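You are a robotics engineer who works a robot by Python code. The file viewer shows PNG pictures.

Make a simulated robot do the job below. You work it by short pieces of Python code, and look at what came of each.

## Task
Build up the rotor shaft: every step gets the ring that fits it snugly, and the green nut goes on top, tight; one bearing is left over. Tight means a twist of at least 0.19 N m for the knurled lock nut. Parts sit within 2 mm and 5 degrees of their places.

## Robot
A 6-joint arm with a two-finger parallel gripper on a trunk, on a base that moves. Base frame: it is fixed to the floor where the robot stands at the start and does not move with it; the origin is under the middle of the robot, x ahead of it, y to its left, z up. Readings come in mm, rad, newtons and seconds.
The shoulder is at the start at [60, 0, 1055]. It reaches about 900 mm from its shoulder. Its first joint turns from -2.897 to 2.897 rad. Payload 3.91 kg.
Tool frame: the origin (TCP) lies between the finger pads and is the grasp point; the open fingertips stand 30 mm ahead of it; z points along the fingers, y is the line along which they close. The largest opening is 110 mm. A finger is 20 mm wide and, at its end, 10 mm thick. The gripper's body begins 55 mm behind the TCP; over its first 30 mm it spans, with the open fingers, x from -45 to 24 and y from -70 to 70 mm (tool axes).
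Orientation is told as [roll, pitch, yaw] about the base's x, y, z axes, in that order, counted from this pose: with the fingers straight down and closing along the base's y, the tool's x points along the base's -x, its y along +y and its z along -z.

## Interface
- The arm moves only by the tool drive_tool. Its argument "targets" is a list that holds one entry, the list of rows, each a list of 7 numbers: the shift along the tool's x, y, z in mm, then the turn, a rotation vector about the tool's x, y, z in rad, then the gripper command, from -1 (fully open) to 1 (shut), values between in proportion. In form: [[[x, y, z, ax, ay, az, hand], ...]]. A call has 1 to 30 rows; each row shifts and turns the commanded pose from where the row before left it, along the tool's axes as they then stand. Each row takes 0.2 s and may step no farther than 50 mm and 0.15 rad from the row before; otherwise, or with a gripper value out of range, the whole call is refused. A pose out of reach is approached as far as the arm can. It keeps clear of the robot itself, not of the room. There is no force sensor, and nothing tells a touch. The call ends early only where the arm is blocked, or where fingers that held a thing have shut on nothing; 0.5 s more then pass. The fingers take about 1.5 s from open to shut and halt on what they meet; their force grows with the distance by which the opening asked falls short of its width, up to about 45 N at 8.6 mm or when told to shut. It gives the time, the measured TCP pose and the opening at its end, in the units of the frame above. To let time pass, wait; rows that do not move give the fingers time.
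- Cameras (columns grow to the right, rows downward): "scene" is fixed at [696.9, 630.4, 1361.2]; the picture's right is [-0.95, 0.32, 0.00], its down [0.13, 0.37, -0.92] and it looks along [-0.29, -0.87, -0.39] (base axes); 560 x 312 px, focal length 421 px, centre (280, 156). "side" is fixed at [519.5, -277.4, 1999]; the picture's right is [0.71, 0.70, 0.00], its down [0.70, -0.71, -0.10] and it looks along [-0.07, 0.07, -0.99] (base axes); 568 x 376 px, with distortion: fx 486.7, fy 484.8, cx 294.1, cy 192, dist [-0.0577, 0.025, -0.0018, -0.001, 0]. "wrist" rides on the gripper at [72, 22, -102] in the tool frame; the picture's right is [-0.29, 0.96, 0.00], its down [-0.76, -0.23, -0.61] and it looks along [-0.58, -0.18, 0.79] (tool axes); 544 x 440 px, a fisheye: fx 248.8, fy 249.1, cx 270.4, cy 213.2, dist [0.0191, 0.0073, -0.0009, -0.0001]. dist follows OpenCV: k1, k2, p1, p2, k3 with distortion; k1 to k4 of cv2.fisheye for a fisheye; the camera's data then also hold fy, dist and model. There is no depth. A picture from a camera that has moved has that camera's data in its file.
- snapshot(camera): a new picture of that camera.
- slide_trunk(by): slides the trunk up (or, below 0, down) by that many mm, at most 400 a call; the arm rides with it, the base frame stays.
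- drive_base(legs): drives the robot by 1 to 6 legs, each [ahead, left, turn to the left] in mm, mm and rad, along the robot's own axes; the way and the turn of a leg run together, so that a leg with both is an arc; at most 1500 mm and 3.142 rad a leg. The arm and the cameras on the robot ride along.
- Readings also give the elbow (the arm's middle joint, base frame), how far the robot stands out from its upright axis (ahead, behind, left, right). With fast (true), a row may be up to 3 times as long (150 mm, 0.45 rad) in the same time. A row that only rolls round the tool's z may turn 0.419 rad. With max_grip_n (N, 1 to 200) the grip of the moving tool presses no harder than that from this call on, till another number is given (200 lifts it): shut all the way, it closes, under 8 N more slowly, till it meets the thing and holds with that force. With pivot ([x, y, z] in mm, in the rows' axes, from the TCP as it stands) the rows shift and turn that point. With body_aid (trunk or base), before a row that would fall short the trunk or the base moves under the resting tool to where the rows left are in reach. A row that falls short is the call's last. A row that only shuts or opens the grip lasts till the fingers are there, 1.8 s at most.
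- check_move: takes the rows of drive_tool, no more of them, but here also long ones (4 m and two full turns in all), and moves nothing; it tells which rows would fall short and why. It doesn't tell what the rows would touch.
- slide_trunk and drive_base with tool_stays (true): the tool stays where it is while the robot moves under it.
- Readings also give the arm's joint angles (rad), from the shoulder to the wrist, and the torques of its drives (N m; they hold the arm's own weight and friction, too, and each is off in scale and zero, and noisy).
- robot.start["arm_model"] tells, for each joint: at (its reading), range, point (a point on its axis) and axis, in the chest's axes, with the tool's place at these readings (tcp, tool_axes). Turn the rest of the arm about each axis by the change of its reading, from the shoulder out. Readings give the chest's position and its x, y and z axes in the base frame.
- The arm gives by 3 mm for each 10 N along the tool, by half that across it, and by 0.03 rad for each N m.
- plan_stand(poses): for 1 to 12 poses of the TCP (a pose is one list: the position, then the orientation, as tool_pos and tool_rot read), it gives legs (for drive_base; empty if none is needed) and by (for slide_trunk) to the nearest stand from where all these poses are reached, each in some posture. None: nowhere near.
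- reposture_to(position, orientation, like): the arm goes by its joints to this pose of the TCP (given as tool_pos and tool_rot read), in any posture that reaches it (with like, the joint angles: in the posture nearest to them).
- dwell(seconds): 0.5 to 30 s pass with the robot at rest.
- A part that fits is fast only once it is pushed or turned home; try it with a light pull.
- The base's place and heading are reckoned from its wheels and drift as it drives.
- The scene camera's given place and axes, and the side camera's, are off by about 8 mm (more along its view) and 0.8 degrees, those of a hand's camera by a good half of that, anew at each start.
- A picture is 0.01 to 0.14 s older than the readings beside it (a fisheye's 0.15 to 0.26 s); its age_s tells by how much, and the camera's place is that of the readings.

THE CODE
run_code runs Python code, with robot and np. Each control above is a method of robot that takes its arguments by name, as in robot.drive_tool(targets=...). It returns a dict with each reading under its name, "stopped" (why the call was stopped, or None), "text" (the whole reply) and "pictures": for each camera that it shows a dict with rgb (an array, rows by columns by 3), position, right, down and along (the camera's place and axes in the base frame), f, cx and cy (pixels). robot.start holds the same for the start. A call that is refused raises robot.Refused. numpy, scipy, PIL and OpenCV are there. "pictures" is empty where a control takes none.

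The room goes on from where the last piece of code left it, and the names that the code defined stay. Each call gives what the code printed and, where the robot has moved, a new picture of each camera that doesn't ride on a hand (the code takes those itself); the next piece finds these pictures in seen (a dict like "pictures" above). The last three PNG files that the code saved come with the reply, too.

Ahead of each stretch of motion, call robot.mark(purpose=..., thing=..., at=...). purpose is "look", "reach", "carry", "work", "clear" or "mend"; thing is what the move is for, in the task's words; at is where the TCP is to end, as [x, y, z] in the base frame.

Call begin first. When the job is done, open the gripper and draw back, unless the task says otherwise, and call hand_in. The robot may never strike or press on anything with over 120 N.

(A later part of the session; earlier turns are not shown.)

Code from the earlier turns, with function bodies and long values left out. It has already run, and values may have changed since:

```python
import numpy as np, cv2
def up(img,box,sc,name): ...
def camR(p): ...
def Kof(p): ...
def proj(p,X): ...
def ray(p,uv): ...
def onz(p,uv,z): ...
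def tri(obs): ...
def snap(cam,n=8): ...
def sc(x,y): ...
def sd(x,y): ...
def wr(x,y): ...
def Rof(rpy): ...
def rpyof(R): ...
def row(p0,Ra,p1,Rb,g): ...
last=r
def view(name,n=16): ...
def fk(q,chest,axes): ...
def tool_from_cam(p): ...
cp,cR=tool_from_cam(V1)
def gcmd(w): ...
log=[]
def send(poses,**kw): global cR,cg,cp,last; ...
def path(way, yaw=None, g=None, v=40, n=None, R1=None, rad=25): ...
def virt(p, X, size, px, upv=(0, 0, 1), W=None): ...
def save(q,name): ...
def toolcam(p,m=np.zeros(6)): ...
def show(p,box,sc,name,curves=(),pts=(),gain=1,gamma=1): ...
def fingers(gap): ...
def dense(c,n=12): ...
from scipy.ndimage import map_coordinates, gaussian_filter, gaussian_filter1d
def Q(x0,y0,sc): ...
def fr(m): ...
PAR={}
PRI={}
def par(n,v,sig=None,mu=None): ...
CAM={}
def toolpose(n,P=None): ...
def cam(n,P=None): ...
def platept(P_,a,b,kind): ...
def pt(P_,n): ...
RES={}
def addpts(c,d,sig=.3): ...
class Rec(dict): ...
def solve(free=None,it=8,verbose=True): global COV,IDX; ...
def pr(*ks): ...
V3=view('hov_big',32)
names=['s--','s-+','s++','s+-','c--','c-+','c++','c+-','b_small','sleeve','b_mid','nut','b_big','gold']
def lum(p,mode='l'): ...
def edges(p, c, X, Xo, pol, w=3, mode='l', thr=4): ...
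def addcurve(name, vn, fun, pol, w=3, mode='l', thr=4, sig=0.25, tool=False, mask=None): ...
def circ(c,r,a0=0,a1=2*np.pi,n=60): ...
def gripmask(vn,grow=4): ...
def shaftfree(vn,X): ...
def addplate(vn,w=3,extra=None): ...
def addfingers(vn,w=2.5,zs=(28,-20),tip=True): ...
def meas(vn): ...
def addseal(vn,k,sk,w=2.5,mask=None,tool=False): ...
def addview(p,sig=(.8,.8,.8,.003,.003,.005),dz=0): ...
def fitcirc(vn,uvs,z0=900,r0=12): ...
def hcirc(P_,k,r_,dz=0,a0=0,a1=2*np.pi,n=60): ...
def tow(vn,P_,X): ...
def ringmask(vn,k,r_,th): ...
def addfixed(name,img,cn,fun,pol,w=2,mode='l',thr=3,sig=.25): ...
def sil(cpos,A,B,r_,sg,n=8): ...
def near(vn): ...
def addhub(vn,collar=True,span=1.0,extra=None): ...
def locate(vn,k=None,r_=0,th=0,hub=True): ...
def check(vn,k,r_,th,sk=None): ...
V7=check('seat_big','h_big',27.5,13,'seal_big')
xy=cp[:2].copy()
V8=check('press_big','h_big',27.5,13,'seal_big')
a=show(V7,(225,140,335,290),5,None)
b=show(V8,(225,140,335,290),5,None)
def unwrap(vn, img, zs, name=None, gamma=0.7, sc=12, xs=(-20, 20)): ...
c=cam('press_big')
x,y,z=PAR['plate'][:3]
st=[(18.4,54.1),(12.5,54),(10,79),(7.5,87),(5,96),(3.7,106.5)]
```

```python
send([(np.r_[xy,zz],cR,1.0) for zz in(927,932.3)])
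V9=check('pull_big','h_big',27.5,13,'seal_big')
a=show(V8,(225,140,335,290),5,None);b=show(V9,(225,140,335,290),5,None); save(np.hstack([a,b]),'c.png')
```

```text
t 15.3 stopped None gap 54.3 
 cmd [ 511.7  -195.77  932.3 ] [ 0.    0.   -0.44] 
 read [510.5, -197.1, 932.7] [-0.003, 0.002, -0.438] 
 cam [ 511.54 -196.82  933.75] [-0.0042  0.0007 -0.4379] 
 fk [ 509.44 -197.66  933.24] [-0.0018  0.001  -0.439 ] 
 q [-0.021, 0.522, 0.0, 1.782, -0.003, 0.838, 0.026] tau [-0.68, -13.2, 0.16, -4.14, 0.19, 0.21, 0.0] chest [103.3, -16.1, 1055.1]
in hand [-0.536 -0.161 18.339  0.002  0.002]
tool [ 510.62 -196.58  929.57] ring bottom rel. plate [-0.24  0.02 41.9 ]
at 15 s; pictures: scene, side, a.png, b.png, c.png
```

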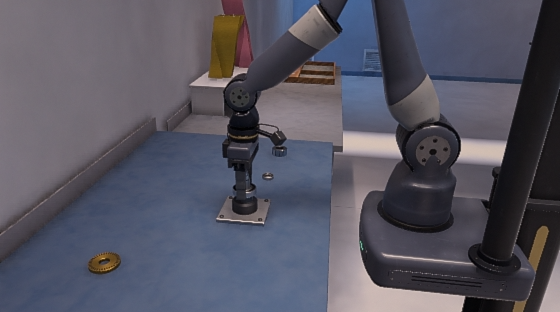

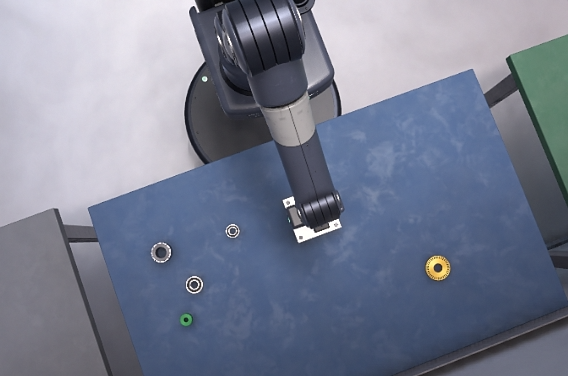

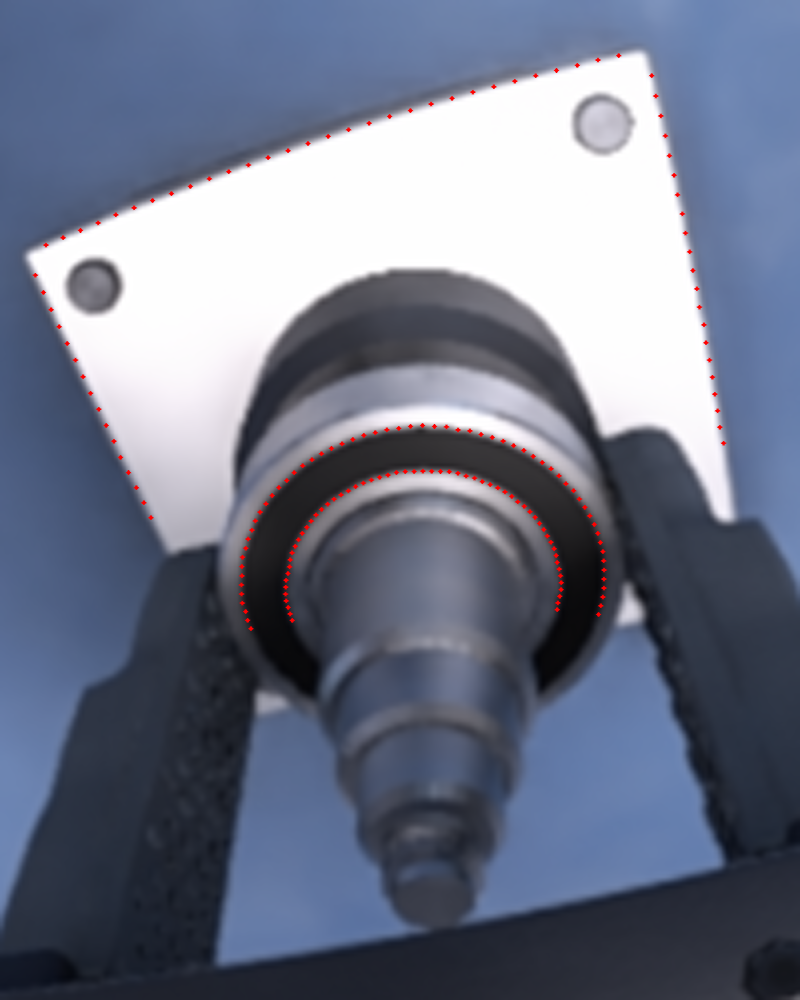

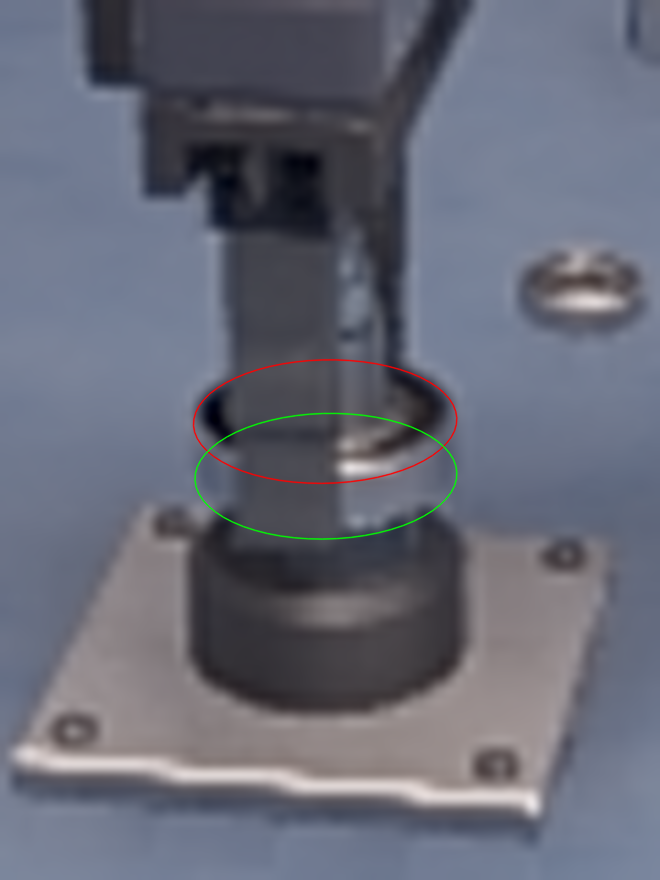

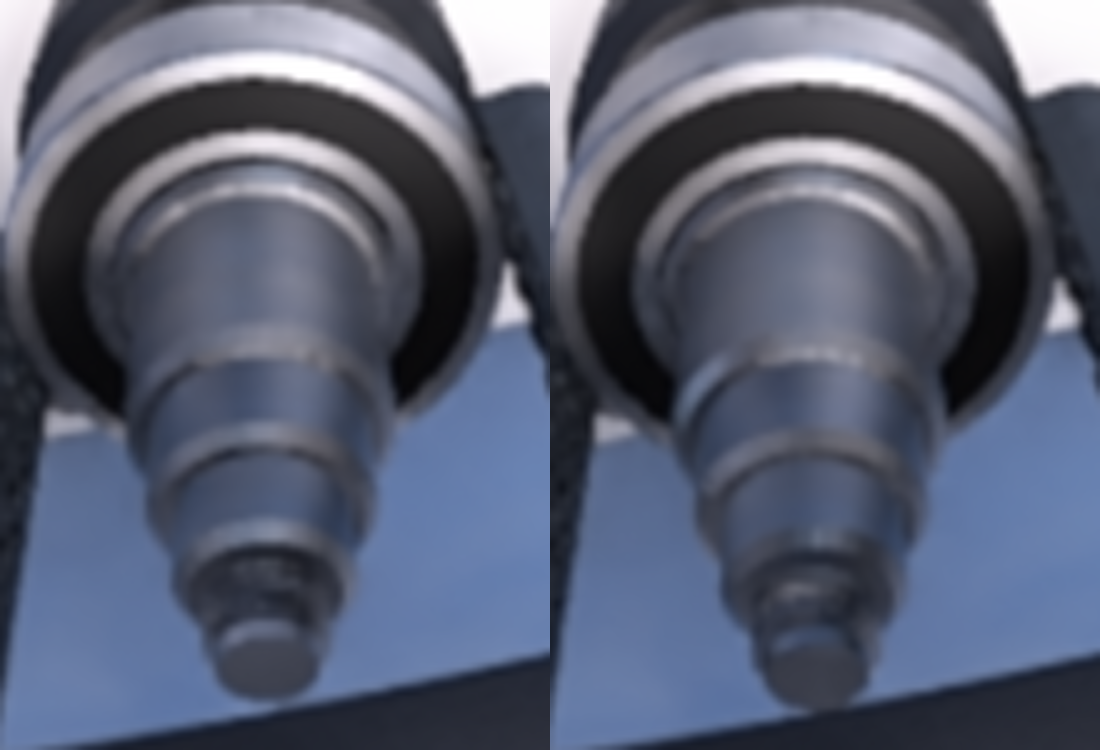

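```python
for k in list(RES):
    if k.startswith('S5:') and 'hub' not in k or k.startswith('S2:'): del RES[k]
for vn in('way1','hov_big','sh_big','sh_big2'): PRI['v_'+vn]=(np.array([0,0,1.,0,0,0]),np.array([1.2,1.2,1.5,.003,.003,.005]))
PRI['v_hov_big'][0][:3]=[-.7,0,1];PRI['v_way1'][0][:3]=[-.5,.4,1]
def blob(p,uv,rpx):
    # centre of a screw head from its outline
    c=np.array(uv,float)
    for it in range(3):
        a=np.linspace(0,2*np.pi,36,endpoint=False); t=np.arange(rpx*.5,rpx*1.5+1,.1); n=np.c_[np.cos(a),np.sin(a)]
        S=c+n[:,None]*t[None,:,None]; I=map_coordinates(lum(p,'l'),[S[...,1],S[...,0]],order=3); G=gaussian_filter1d(I,4,axis=1,order=1)
        E=(c+n*t[G.argmax(1)][:,None]).astype(np.float32); c=np.array(cv2.fitEllipse(E)[0])
    return c
par('flat',[-.4],.5)
def addtop(vn,w=2.5,extra=None):
    gm=gripmask(vn); u=np.linspace(-.92,.92,30)
    for i,(a,b) in enumerate([(1,0),(-1,0),(0,1),(0,-1)]):
        if i==0: continue
        f=(lambda a,b:lambda P_,o: platept(P_,a*(1+(o+P_['flat'][0])/54)+abs(b)*u,b*(1+(o+P_['flat'][0])/54)+abs(a)*u,'c'))(a,b)
        addcurve('pl%d'%i,vn,f,-1,w,'r',sig=.2,mask=lambda m,X:gm(m,X)&shaftfree(vn,X)&(extra(m,X) if extra else True))
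def addscrews(vn,ks=('s--','s-+')):
    c=cam(vn); addpts(vn,{k:blob(CAM[vn],proj(c,pt(PAR,k))[0],4.6*249/np.linalg.norm(pt(PAR,k)-c['position'])) for k in ks},.15)
for vn in('sh_big','sh_big2','seat_big','press_big','pull_big'):
    addtop(vn,extra=ringmask(vn,'h_big',27.5,13)); addscrews(vn)
par('sh',[40,55.5,80,89,99,106],5)
RR=[15,12.5,10,7.5,5]
def addbase(vn,i,w=1.5,span=.8,pol=1):
    a=near(vn); addcurve('base%d'%i,vn,lambda P_,o:circ(P_['plate'][:3]+[0,0,P_['sh'][i]],RR[i]+o,a-span,a+span,20),pol,w,'r',sig=.25)
solve(verbose=False)
for it in range(2):
    for vn in('way1','hov_big'): addbase(vn,0);addbase(vn,1)
    addbase('way1',2);addbase('way1',3);addbase('sh_big',0);addbase('seat_big',1);addbase('press_big',1)
    addbase('seat_big',2,2);addbase('press_big',2,2);addbase('sh_big2',2,2);addbase('sh_big2',3,2)
    solve(verbose=it==1)
pr('mount','plate','flat','hub','sh','h_big','seal_big','b_big','gold','sleeve','b_small','b_mid','nut',*[k for k in PAR if k[:2]=='v_'])
for vn in('seat_big','press_big','pull_big'): print(vn,tow(vn,PAR,hcirc(PAR,'h_big_'+vn,0,0,n=1))[0]-PAR['plate'][:3])
x,y,z=PAR['plate'][:3];c=cam('hov_big')
show(V3,(0,120,90,230),9,'a.png',[proj(c,circ([x,y,z+h],r_)) for r_,h in zip(RR[:2],PAR['sh'])],meas('hov_big'))
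```

```text
{'pts_afterdrive_s--': 0.54, 'pts_way1_s--': 0.93, 'pts_start_s--': 0.35, 'pts_side_b_small': 0.53, 'pts_scene_nut': 0.44, 'ftip': 0.51, 'pts_hov_big_s-+': 0.76, 'afterdrive:pl0': 0.36, 'afterdrive:pl1': 0.2, 'afterdrive:pl2': 0.18, 'afterdrive:pl3': 0.49, 'way1:pl0': 0.47, 'way1:pl1': 0.53, 'way1:pl2': 0.35, 'way1:pl3': 0.24, 'hov_big:pl0': 0.39, 'hov_big:pl1': 0.31, 'hov_big:pl2': 0.2, 'way1:ft-1': 0.38, 'way1:fb-1': 0.31, 'way1:ft1': 0.45, 'way1:fb1': 0.23, 'way1:b_big_si': 0.89, 'way1:b_big_so': 0.85, 'hov_big:ft-1': 0.46, 'hov_big:fb-1': 0.24, 'hov_big:ft1': 0.6, 'hov_big:fb1': 0.69, 'hov_big:b_big_si': 0.38, 'hov_big:b_big_so': 0.29, 'grip_big:pl0': 0.18, 'grip_big:pl2': 0.45, 'pts_sh_big_s--': 0.39, 'pts_sh_big_b_small': 0.41, 'sh_big:pl1': 0.41, 'sh_big:pl2': 0.4, 'sh_big:pl3': 0.25, 'sh_big:si': 0.43, 'sh_big:so': 0.34, 'sh_big:fb-1': 0.31, 'sh_big:fb1': 0.96, 'S5:hub-1': 0.52, 'S5:hub1': 0.67, 'way1:hub': 0.18, 'way1:col': 0.38, 'hov_big:hub': 0.67, 'hov_big:col': 0.61, 'afterdrive:hub': 0.82, 'afterdrive:col': 0.68, 'grip_big:hub': 0.57, 'sh_big:hub': 0.82, 'sh_big:col': 0.32, 'S5:hubb': 0.16, 'sh_big2:pl1': 0.51, 'sh_big2:pl2': 0.4, 'sh_big2:pl3': 0.32, 'seat_big:pl1': 0.47, 'seat_big:pl2': 0.49, 'seat_big:pl3': 0.45, 'seat_big:si': 0.41, 'seat_big:so': 0.34, 'press_big:pl1': 0.5, 'press_big:pl2': 0.46, 'press_big:pl3': 0.45, 'press_big:si': 0.46, 'press_big:so': 0.38, 'pull_big:pl1': 0.46, 'pull_big:pl2': 0.44, 'pull_big:pl3': 0.51, 'pull_big:si': 0.31, 'pull_big:so': 0.31, 'pts_sh_big2_s--': 0.23, 'pts_seat_big_s--': 0.4, 'pts_press_big_s--': 0.38, 'pts_pull_big_s--': 0.42, 'way1:base0': 0.44, 'way1:base1': 0.6, 'hov_big:base0': 0.31, 'hov_big:base1': 0.57, 'way1:base2': 0.43, 'way1:base3': 0.31, 'sh_big:base0': 0.37, 'seat_big:base1': 0.33, 'press_big:base1':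 0.34, 'seat_big:base2': 0.51, 'press_big:base2': 1.19, 'sh_big2:base2': 0.25, 'sh_big2:base3': 0.66}
mount [-1.7576 -3.7775 10.0316 -0.0055  0.0051  0.0005] +- [0.2195 0.1386 0.2858 0.0006 0.0012 0.001 ]
plate [ 511.28 -196.72  856.85   -0.43   54.38   43.88    1.95] +- [0.46 0.52 0.74 0.   0.12 0.11 0.11]
flat [-0.57] +- [0.09]
hub [28.98 18.68 40.08] +- [0.09 0.08 0.15]
sh [ 41.2   56.19  80.04  89.96  99.   106.  ] +- [0.11 0.13 0.2  0.23 5.   5.  ]
h_big [-0.6  -0.13 20.16 -0.    0.  ] +- [0.17 0.05 0.28 0.   0.  ]
seal_big [18.3  24.28  0.  ] +- [0.05 0.06 0.01]
b_big [655.89 -61.33 860.91] +- [0.51 0.49 0.7 ]
gold [810.73 -77.92 855.66] +- [0.99 0.76 1.1 ]
sleeve [ 328.21 -508.1   868.8 ] +- [0.98 1.6  1.17]
b_small [ 408.88 -356.65  855.93] +- [0.7  1.09 1.12]
b_mid [ 435.35 -506.71  859.22] +- [0.86 1.51 1.17]
nut [ 479.11 -576.15  861.07] +- [0.94 1.7  1.17]
v_scene [ 5.3624 11.8342 -3.0189  0.0067  0.0208  0.0177] +- [2.7817 2.4174 3.0675 0.0028 0.0035 0.0023]
v_side [ 0.9734  1.0854 -0.5084  0.0031 -0.0079  0.006 ] +- [6.3984 6.6071 2.7573 0.0058 0.0056 0.0021]
v_start [ 1.0039  2.99   -0.0808  0.0022 -0.0015  0.0027] +- [2.0008 1.7386 1.0727 0.0019 0.0023 0.0027]
v_afterdrive [ 1.6857 -0.248   0.2866  0.0034 -0.0021 -0.0008] +- [0.8481 0.7755 0.939  0.0017 0.0019 0.0017]
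v_way1 [ 1.0285  1.9643  0.9451 -0.0005 -0.0019  0.0039] +- [0.4819 0.4699 0.5925 0.0012 0.0014 0.0016]
v_hov_big [ 0.2514  0.6506 -0.3536 -0.0026  0.0005  0.004 ] +- [0.4928 0.4869 0.6163 0.0016 0.0016 0.0017]
v_grip_big [-0.3451 -0.541   0.072   0.0041 -0.0026  0.0037] +- [0.5255 0.6094 0.6303 0.0024 0.0024 0.0025]
v_sh_big [-1.777   0.8176  1.2013 -0.0011 -0.0005  0.0011] +- [0.4835 0.4952 0.6157 0.0014 0.0018 0.0016]
v_sh_big2 [-0.4102 -0.9472  1.2747  0.0015  0.0037  0.0001] +- [0.4586 0.4838 0.5993 0.0011 0.0014 0.0017]
v_seat_big [-0.7641 -0.6703  5.3166  0.0007  0.0028  0.0003] +- [0.4606 0.4827 0.6033 0.0012 0.0017 0.0017]
v_press_big [-0.7854 -0.6758 12.0887 -0.0001  0.0001 -0.0003] +- [0.4608 0.4831 0.6034 0.0013 0.0017 0.0017]
v_pull_big [-0.8218 -0.8327 -3.0897  0.0018  0.0007 -0.    ] +- [0.5018 0.537  0.6071 0.0034 0.0033 0.0017]
seat_big [ 0.09683843 -0.11695861 53.23308022]
press_big [ 0.16040291 -0.15911449 53.14344834]
pull_big [ 0.05187935 -0.23656133 53.94911636]
at 15 s; pictures: a.png
```

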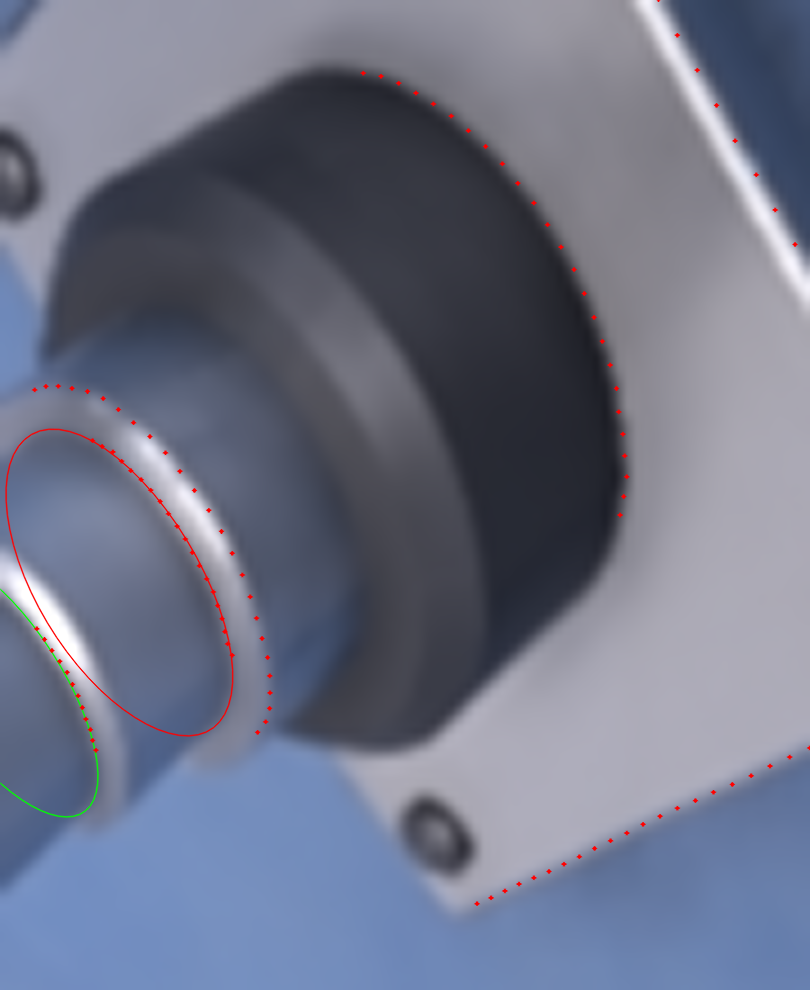

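```python
xy=cp[:2]+[0,-.5]
robot.mark(purpose="work",thing="large bearing",at=[float(xy[0]),float(xy[1]),928])
send([(np.r_[xy,zz],cR,1.0) for zz in(928,925.5)])
robot.mark(purpose="clear",thing="large bearing",at=[float(xy[0]),float(xy[1]),926])
g=gcmd(72)
send([(cp,cR,g)])
V10=view('rel_big',24); addview(V10)
sl=PAR['sleeve'][:2].copy()
robot.mark(purpose="reach",thing="rotor ring (25 mm bore)",at=[float(sl[0]),float(sl[1]),882])
send(path([np.r_[xy,1018],np.r_[xy+(sl-xy)*.25,1018],np.r_[sl,945],np.r_[sl,908]],v=44,rad=24)+[(np.r_[sl,908],cR,g)])
V11=view('hov_sl',32); addview(V11); c=cam('hov_sl'); b=PAR['sleeve']
show(V11,(0,0,544,440),2,'a.png',[proj(c,circ(b,24))],proj(c,[pt(PAR,k) for k in names[:12]]))
show(V11,(220,115,330,235),8,'b.png',[proj(c,circ(b,24)),proj(c,circ(b,12.5)),proj(c,circ(np.r_[b[:2],848.3],24))],gain=1.3)
a=show(V8,(225,140,335,300),5,None);b=show(V10,(225,140,335,300),5,None); save(np.hstack([a,b]),'c.png')
```

```text
t 15.8 stopped None gap 54.3 
 cmd [ 511.7  -196.27  925.5 ] [ 0.    0.   -0.44] 
 read [510.3, -196.8, 928.3] [-0.003, 0.001, -0.438] 
 cam [ 511.9  -197.    930.99] [-0.0035 -0.0029 -0.4378] 
 fk [ 509.15 -197.1   929.76] [-0.002   0.0006 -0.4368] 
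 q [-0.021, 0.531, 0.0, 1.785, -0.003, 0.826, 0.024] tau [-0.04, -9.17, 0.03, -2.38, -0.09, 0.07, -0.05] chest [103.0, -15.6, 1055.6]
t 16.6 stopped None gap 72.0 
 cmd [ 511.7  -196.27  925.5 ] [ 0.    0.   -0.44] 
 read [510.4, -197.9, 925.7] [-0.003, 0.001, -0.438] 
 cam [ 509.85 -197.94  926.33] [-0.004  -0.0005 -0.4379] 
 fk [ 508.41 -197.91  926.51] [-0.0019  0.0009 -0.439 ] 
 q [-0.019, 0.536, 0.0, 1.789, -0.003, 0.817, 0.024] tau [-0.34, -13.97, -0.08, -4.54, 0.01, 0.04, 0.02] chest [103.2, -15.9, 1055.3]
t 20.2 stopped None gap 72.0 
 cmd [ 328.21 -508.1   908.  ] [ 0.    0.   -0.44] 
 read [329.8, -508.5, 905.8] [-0.002, 0.001, -0.438] 
 cam [ 330.71 -506.22  906.15] [-0.0026 -0.0013 -0.4374] 
 fk [ 327.71 -508.42  906.09] [-0.0026 -0.0009 -0.4389] 
 q [0.782, 0.796, 0.0, 1.393, -0.002, 0.949, -0.778] tau [-0.5, -18.68, 0.22, -4.97, -0.06, -0.02, 0.05] chest [102.5, -16.8, 1054.7]
at 20 s; pictures: scene, side, a.png, b.png, c.png
```

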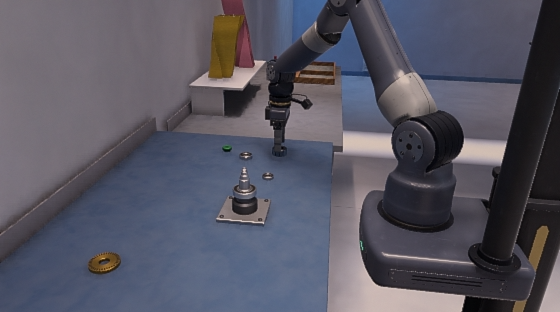

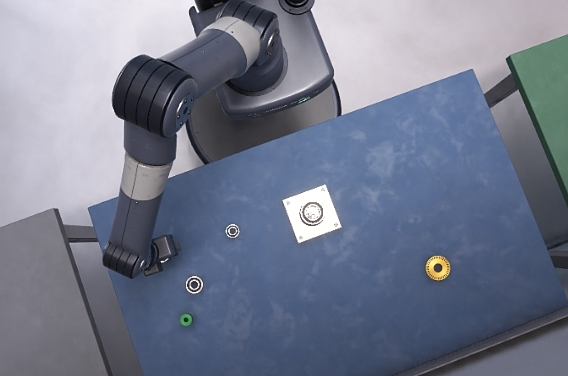

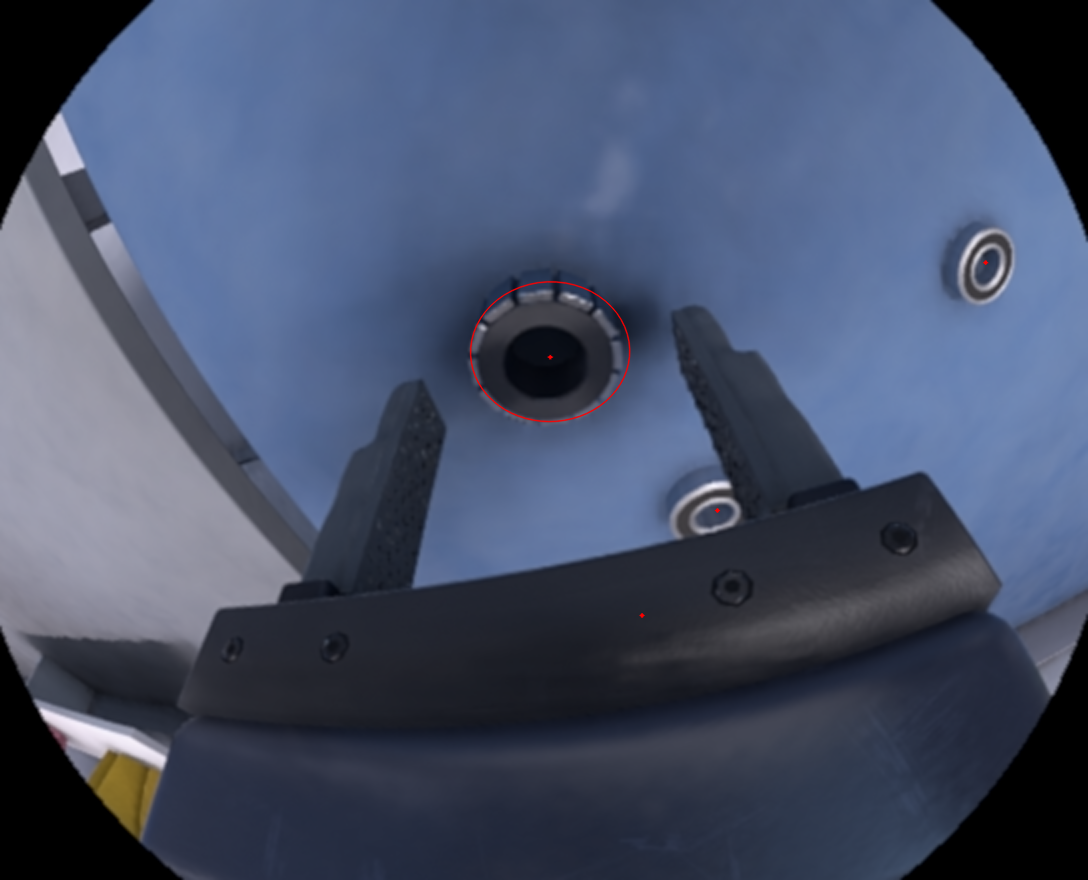

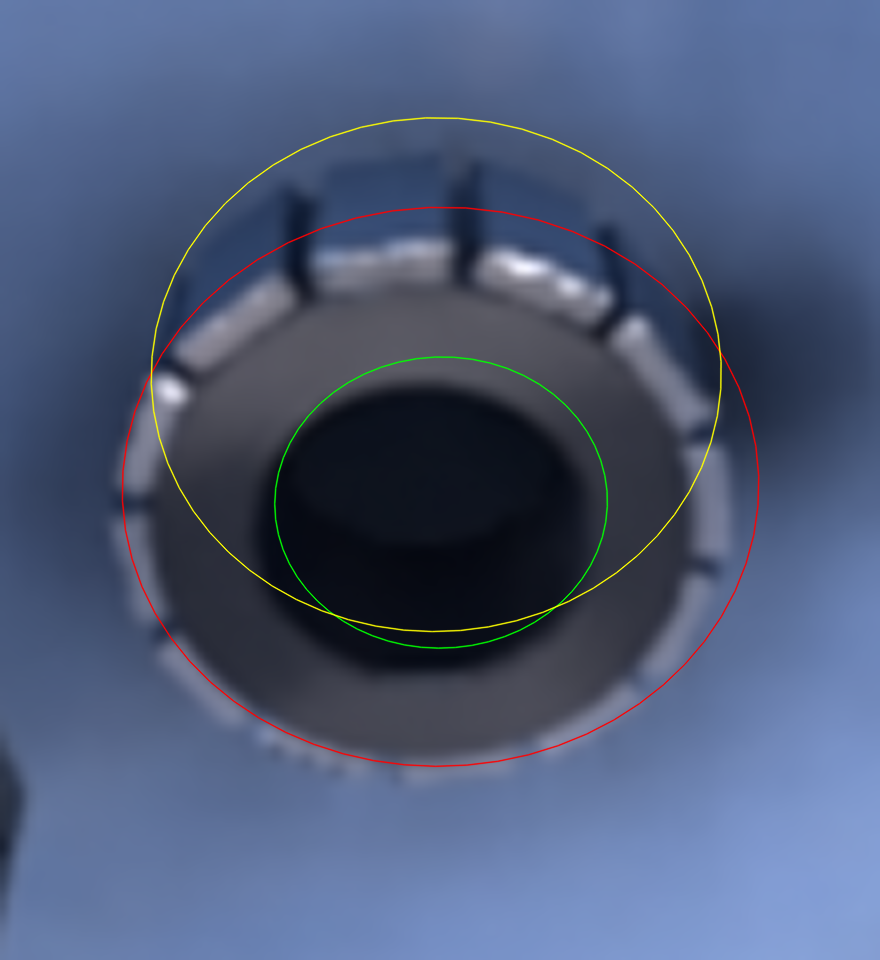

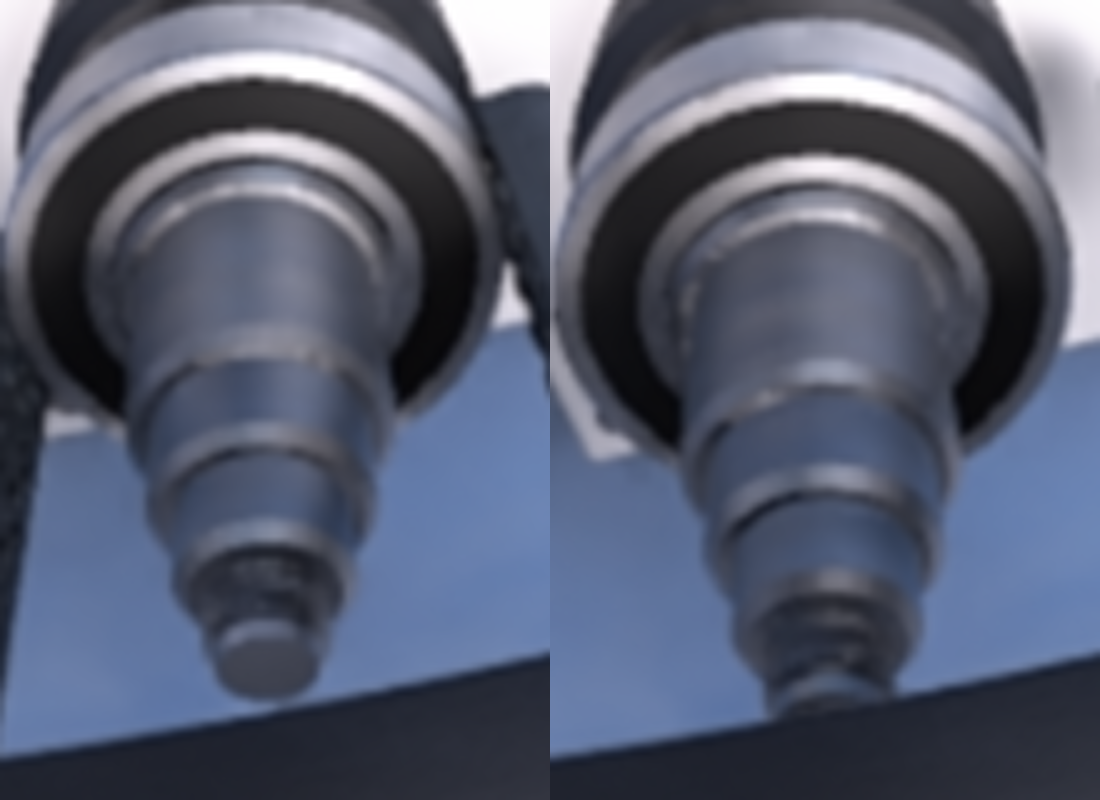

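```python
PRI['v_hov_sl']=(np.array([.5,.3,-1,0,0,0]),np.array([1,1,1,.003,.003,.004]))
q=Q(220,115,8)
addpts('hov_sl',{'sleeve':q(422,531),'b_small':np.array([494.5,132.7]),'b_mid':np.array([355.8,257])},.7); solve(['v_hov_sl','sleeve'],verbose=False)
par('sl_r',[12.7,20.5],1); par('seal_small',[9.8,13.6],1.5); par('seal_mid',[12,17],2)
for it in range(3):
    addcurve('bore','hov_sl',lambda P_,o:circ(P_['sleeve'],P_['sl_r'][0]+o),1,2.5,thr=3,sig=.2)
    addcurve('core','hov_sl',lambda P_,o:circ(P_['sleeve'],P_['sl_r'][1]+o),1,2,thr=5,sig=.4)
    addseal('hov_sl','b_small','seal_small',1.5); addseal('sh_big','b_small','seal_small',1.2)
    addseal('hov_sl','b_mid','seal_mid',2,mask=gripmask('hov_sl',2))
    solve(verbose=False)
pr('mount','plate','sleeve','sl_r','b_small','seal_small','b_mid','seal_mid','v_hov_sl','b_big','gold','nut')
c=cam('hov_sl');b=PAR['sleeve']
show(V11,(220,115,330,235),7,'a.png',[proj(c,circ(b,23)),proj(c,circ(b-[0,0,22],23)),proj(c,circ(b-[0,0,22],12.7))],meas('hov_sl'),gamma=.6)
b=PAR['b_small'];a1=show(V11,(465,105,520,160),10,None,[proj(c,circ(b,16)),proj(c,circ(b,7.5)),proj(c,circ(b-[0,0,9],16))])
b=PAR['b_mid'];a2=show(V11,(325,225,380,280),10,None,[proj(c,circ(b,20)),proj(c,circ(b,8.5)),proj(c,circ(b-[0,0,12],20))])
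save(np.hstack([a1,a2]),'b.png')
```

```text
mount [-1.7361 -3.7663 10.0377 -0.0054  0.005   0.0004] +- [0.2175 0.1334 0.2834 0.0006 0.0011 0.001 ]
plate [ 511.34 -196.92  857.21   -0.43   54.4    43.89    1.95] +- [0.43 0.45 0.65 0.   0.11 0.1  0.11]
sleeve [ 328.27 -508.86  869.08] +- [0.68 0.89 0.87]
sl_r [12.52 20.46] +- [0.09 0.15]
b_small [ 408.99 -357.26  856.59] +- [0.53 0.63 0.74]
seal_small [10.   13.47] +- [0.05 0.05]
b_mid [ 435.53 -507.63  859.43] +- [0.71 0.86 0.81]
seal_mid [11.7  16.98] +- [0.19 0.19]
v_hov_sl [ 0.3363  0.9699 -2.3312 -0.0015  0.0004  0.0003] +- [0.7082 0.7754 0.6726 0.0023 0.0025 0.0022]
b_big [655.89 -61.4  861.23] +- [0.5  0.49 0.66]
gold [810.83 -77.93 855.92] +- [0.96 0.73 1.06]
nut [ 479.35 -576.91  861.36] +- [0.79 1.26 0.99]
at 20 s; pictures: a.png, b.png
```

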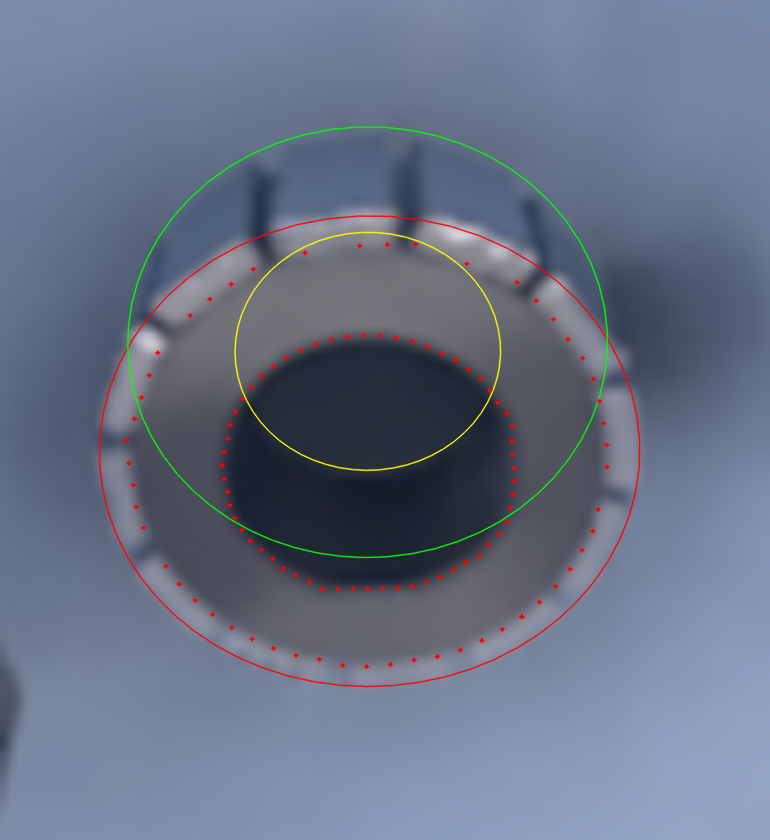

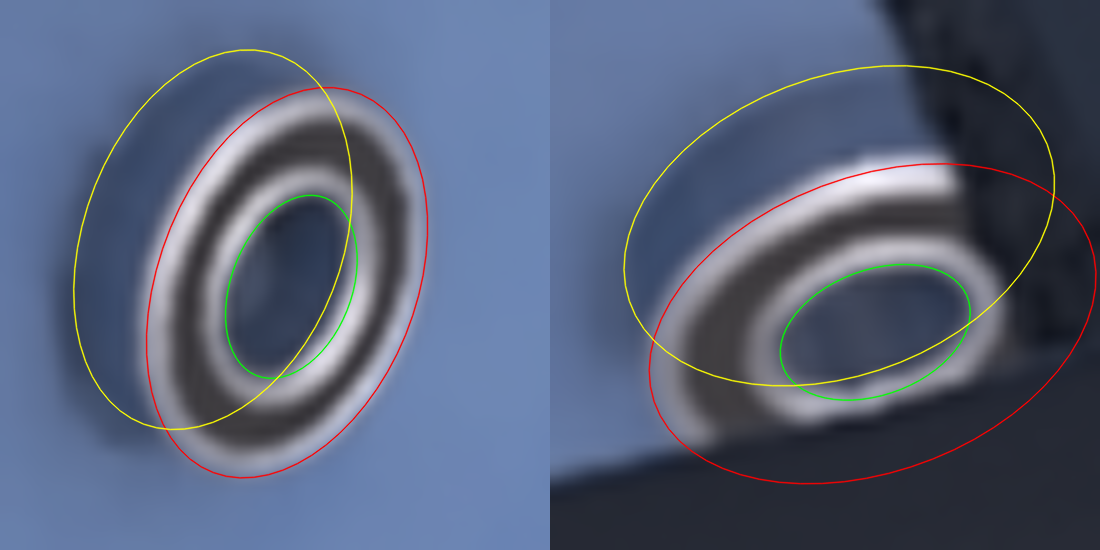

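```python
tgt=np.r_[PAR['sleeve'][:2],882.3]-PAR['v_hov_sl'][:3]
send(path([tgt],n=3)+[(tgt,cR,1.0)])
V12=view('grip_sl',32); addview(V12)
par('h_sl',[0,0,13.3,0,0],np.array([1.5,.15,1.5,.01,.01]))
T=toolcam(V12,PAR['mount'])
show(V12,(200,130,370,260),6,'a.png',[proj(T,hcirc(PAR,'h_sl',r_)) for r_ in(12.5,23)],gamma=.7)
```

```text
t 22.3 stopped None gap 45.8 
 cmd [ 327.93 -509.83  884.63] [ 0.    0.   -0.44] 
 read [327.0, -508.8, 885.9] [-0.002, 0.001, -0.438] 
 cam [ 328.59 -508.56  886.16] [-0.0014 -0.0004 -0.4372] 
 fk [ 326.61 -509.78  884.45] [-0.001   0.0005 -0.4378] 
 q [0.785, 0.838, 0.0, 1.396, -0.002, 0.906, -0.782] tau [-0.56, -17.72, 0.24, -3.78, 0.05, 0.32, -0.02] chest [102.5, -16.9, 1054.7]
at 22 s; pictures: scene, side, a.png
```

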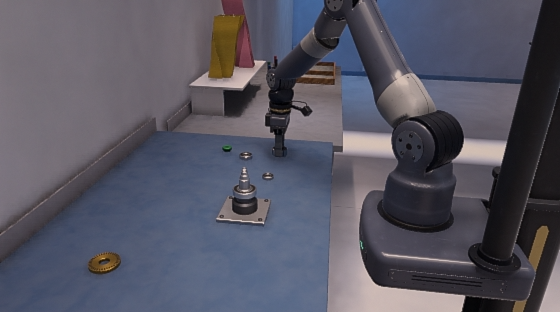

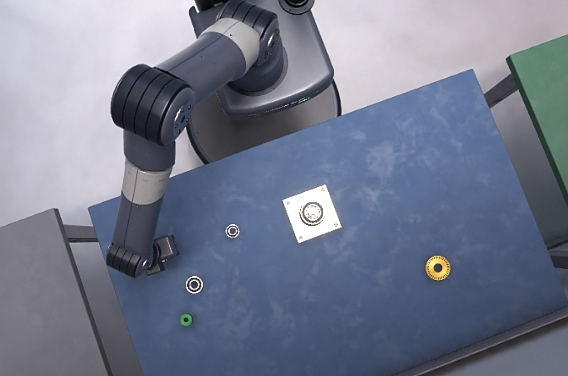

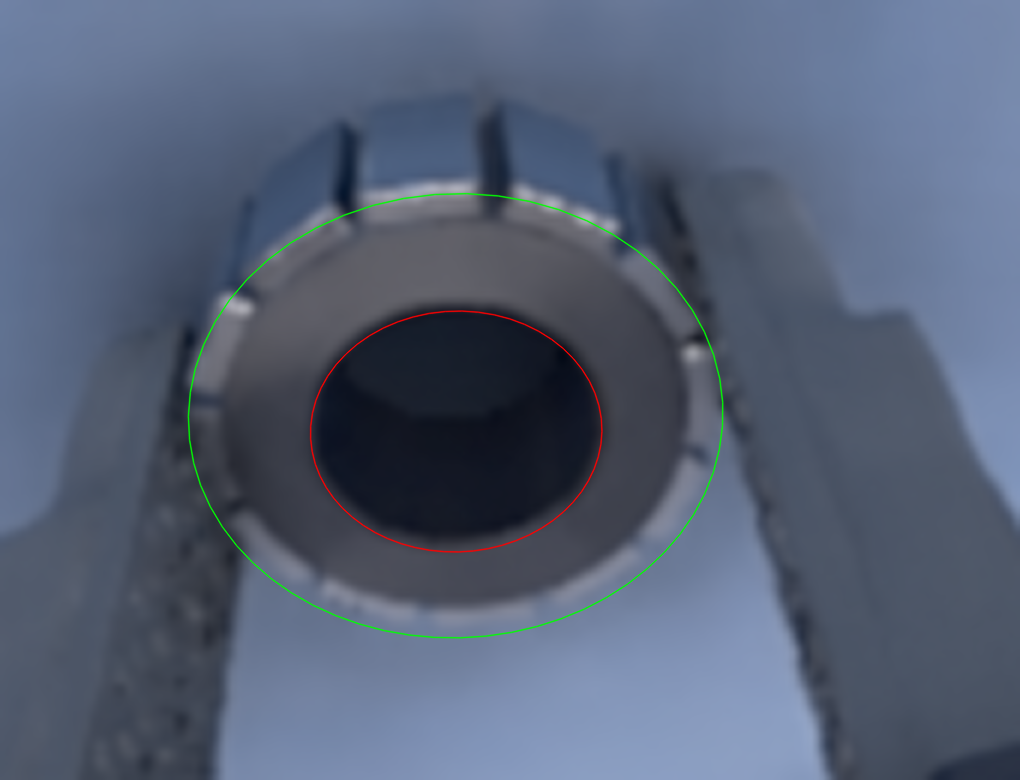

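```python
def fit_sl(vn,k,a0=0,a1=2*np.pi):
    for w in(3,2):
        addcurve('bore',vn,lambda P_,o:hcirc(P_,k,P_['sl_r'][0]+o,0,a0,a1),1,w,thr=3,sig=.2,tool=True)
        addcurve('core',vn,lambda P_,o:hcirc(P_,k,P_['sl_r'][1]+o,0,a0,a1),1,w,thr=4,sig=.4,tool=True)
        solve([k],verbose=False)
    pr(k)
fit_sl('grip_sl','h_sl')
SH=PAR['plate'][:2].copy(); h=PAR['h_sl']; xy=SH-(cR@h[:3])[:2]+[.8,.4]; zh=942+h[2]+22
print(xy,zh)
robot.mark(purpose="carry",thing="rotor ring (25 mm bore)",at=[float(xy[0]),float(xy[1]),950])
st0=cp[:2].copy()
send(path([np.r_[st0,925],np.r_[xy+(st0-xy)*.25,1022],np.r_[xy,1022],np.r_[xy,zh]],v=44,rad=20)+[(np.r_[xy,zh],cR,1.0)])
V13=view('sh_sl',32); addview(V13,(1,1,1,.003,.003,.004)); V13['S']=snap('scene')
def locate(vn,k=None,r_=0,th=0):
    ex=ringmask(vn,k,r_,th) if k else None
    for w in(5,2.5):
        addtop(vn,w=w,extra=ex); solve(['v_'+vn],verbose=False)
    addscrews(vn); solve(['v_'+vn],verbose=True)
par('h_sl2',PAR['h_sl'],np.array([.5,.1,.7,.005,.01])); fit_sl('sh_sl','h_sl2')
locate('sh_sl','h_sl2',23.5,22); pr('v_sh_sl')
def report(vn,k,r_,th):
    V=CAM[vn]; print('tool',toolpose(vn)[0].round(2),'bottom rel plate',(tow(vn,PAR,hcirc(PAR,k,0,th,n=1))[0]-PAR['plate'][:3]).round(2),'top',(tow(vn,PAR,hcirc(PAR,k,0,0,n=1))[0]-PAR['plate'][:3]).round(2))
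    show(V,(180,50,360,270),5,'a.png',[proj(cam(vn),circ(PAR['plate'][:3]+[0,0,106],3.7))],meas(vn),gamma=.8)
    show(V['S'],(215,145,275,230),11,'b.png',[proj(cam('scene'),tow(vn,PAR,hcirc(PAR,k,r_,dz))) for dz in(0,th)]+[proj(cam('scene'),PAR['plate'][:3]+np.array([[0,0,0],[0,0,140]]))],gamma=.7)
report('sh_sl','h_sl2',23.3,22)
```

```text
h_sl [ 0.07  0.09 14.57  0.    0.  ] +- [0.2  0.06 0.31 0.01 0.01]
[ 512.15804552 -196.62858758] 978.568491982275
t 26.0 stopped None gap 45.8 
 cmd [ 512.16 -196.63  978.57] [ 0.    0.   -0.44] 
 read [510.6, -196.1, 976.5] [-0.002, 0.002, -0.438] 
 cam [ 512.8  -196.1   978.68] [-0.0009 -0.0009 -0.4383] 
 fk [ 510.99 -196.56  977.02] [-0.0013  0.002  -0.4379] 
 q [-0.023, 0.436, 0.0, 1.738, -0.002, 0.969, 0.026] tau [0.07, -12.83, 0.02, -5.62, 0.05, 0.12, -0.03] chest [103.6, -15.4, 1054.9]
h_sl2 [ 0.3   0.25 14.12  0.   -0.01] +- [0.16 0.06 0.25 0.   0.01]
{'sh_sl:pl1': 0.36, 'sh_sl:pl2': 0.34, 'sh_sl:pl3': 0.25, 'pts_sh_sl_s--': 0.44}
v_sh_sl [-0.3292  0.9257 -2.4269  0.0015 -0.0004  0.0007] +- [0.3111 0.3394 0.1652 0.0027 0.0026 0.001 ]
tool [ 511.83 -195.7   976.14] bottom rel plate [ 0.47  1.54 82.82] top [  0.33   1.59 104.82]
at 26 s; pictures: scene, side, a.png, b.png
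```

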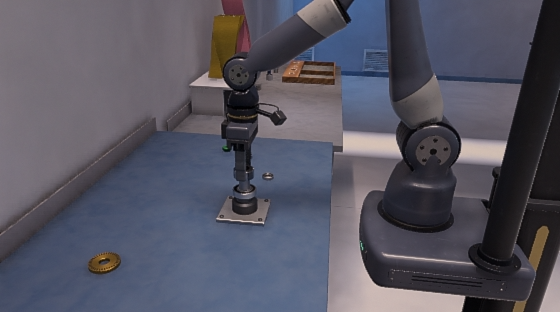

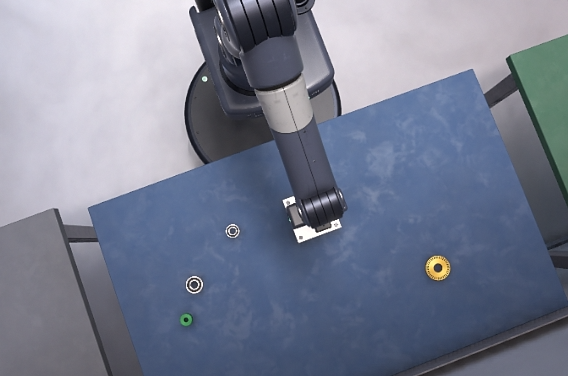

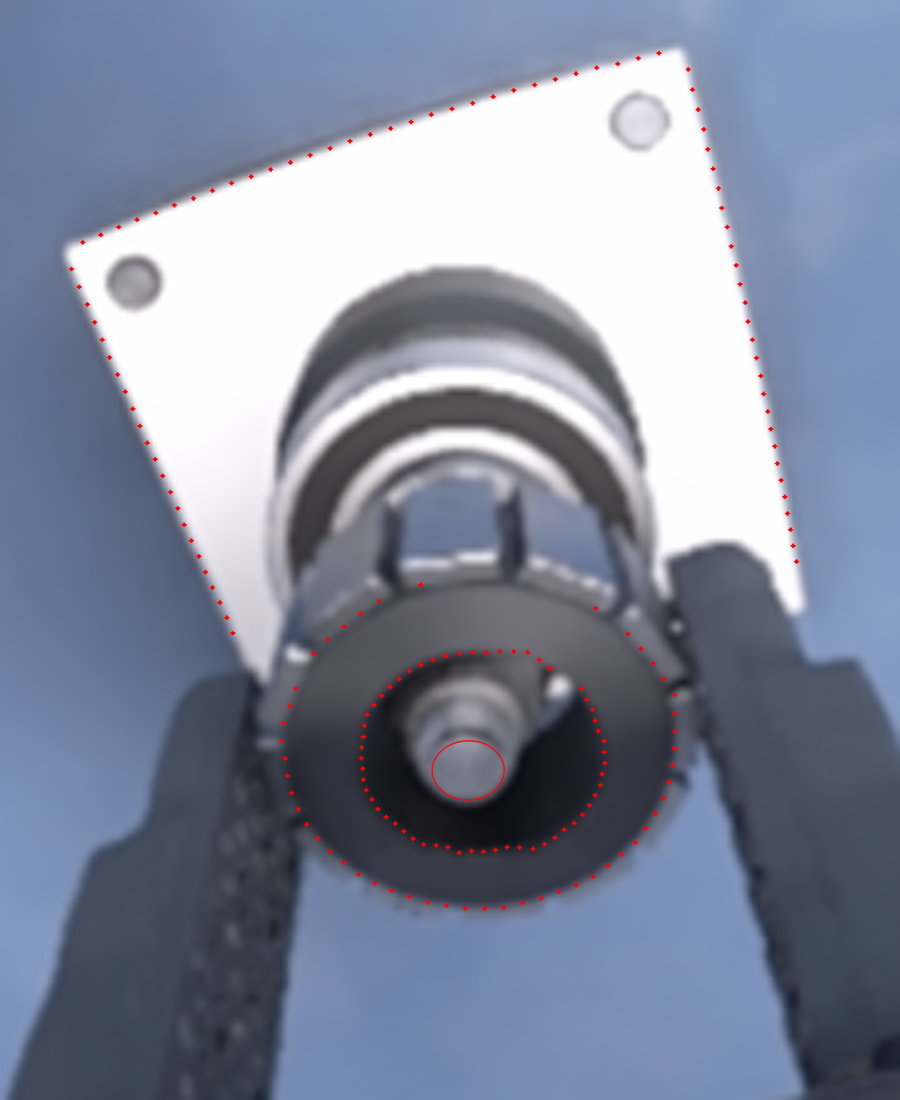

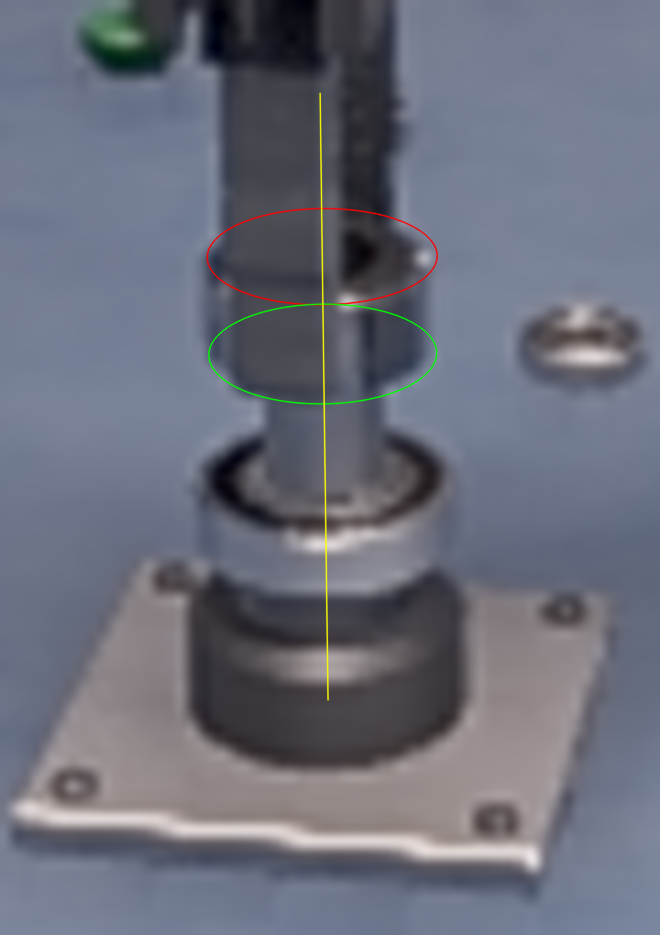

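```python
xy=cp[:2]+[-.8,-1.5]
robot.mark(purpose="work",thing="rotor ring (25 mm bore)",at=[float(xy[0]),float(xy[1]),949])
send([(np.r_[xy,zz],cR,1.0) for zz in(977.5,974.5,970,964,957,951,946,946)])
def inspect(vn,k,r_,th,fit,k0):
    V=view(vn,32); addview(V,(1.5,1.5,8,.004,.004,.005)); PAR['v_'+vn][2]=(last['tool_pos'][2]+log[-1]['cam'][2])/2-cp[2]; V['S']=snap('scene')
    par(k,PAR[k0],np.array([.4,.1,3,.005,.015])); fit(vn,k); locate(vn,k,r_,th); pr('v_'+vn); report(vn,k,r_,th); return V
V14=inspect('seat_sl','h_sl3',23.3,22,lambda vn,k:fit_sl(vn,k,-1.5,2),'h_sl2')
```

```text
t 27.7 stopped None gap 45.8 
 cmd [ 511.36 -198.13  946.  ] [ 0.    0.   -0.44] 
 read [510.2, -198.0, 949.4] [0.0, 0.001, -0.437] 
 cam [ 511.09 -197.15  950.11] [-0.001  -0.0012 -0.4388] 
 fk [ 509.21 -198.54  950.79] [-0.0001  0.0004 -0.438 ] 
 q [-0.017, 0.489, 0.0, 1.766, 0.0, 0.887, 0.019] tau [1.83, -9.93, 0.29, -2.65, -0.96, -0.18, 0.03] chest [102.7, -15.6, 1055.9]
h_sl3 [ 1.1   0.34 13.63  0.    0.01] +- [0.18 0.06 0.36 0.   0.01]
{'seat_sl:pl1': 0.43, 'seat_sl:pl2': 0.36, 'seat_sl:pl3': 0.41, 'pts_seat_sl_s--': 0.18}
v_seat_sl [-0.3324  1.1617  3.1753  0.0028 -0.      0.0006] +- [0.3075 0.3483 0.1502 0.0034 0.0033 0.0009]
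tool [ 511.03 -196.97  949.18] bottom rel plate [-1.39  0.85 56.34] top [-1.16  0.77 78.34]
at 28 s; pictures: scene, side, a.png, b.png
```

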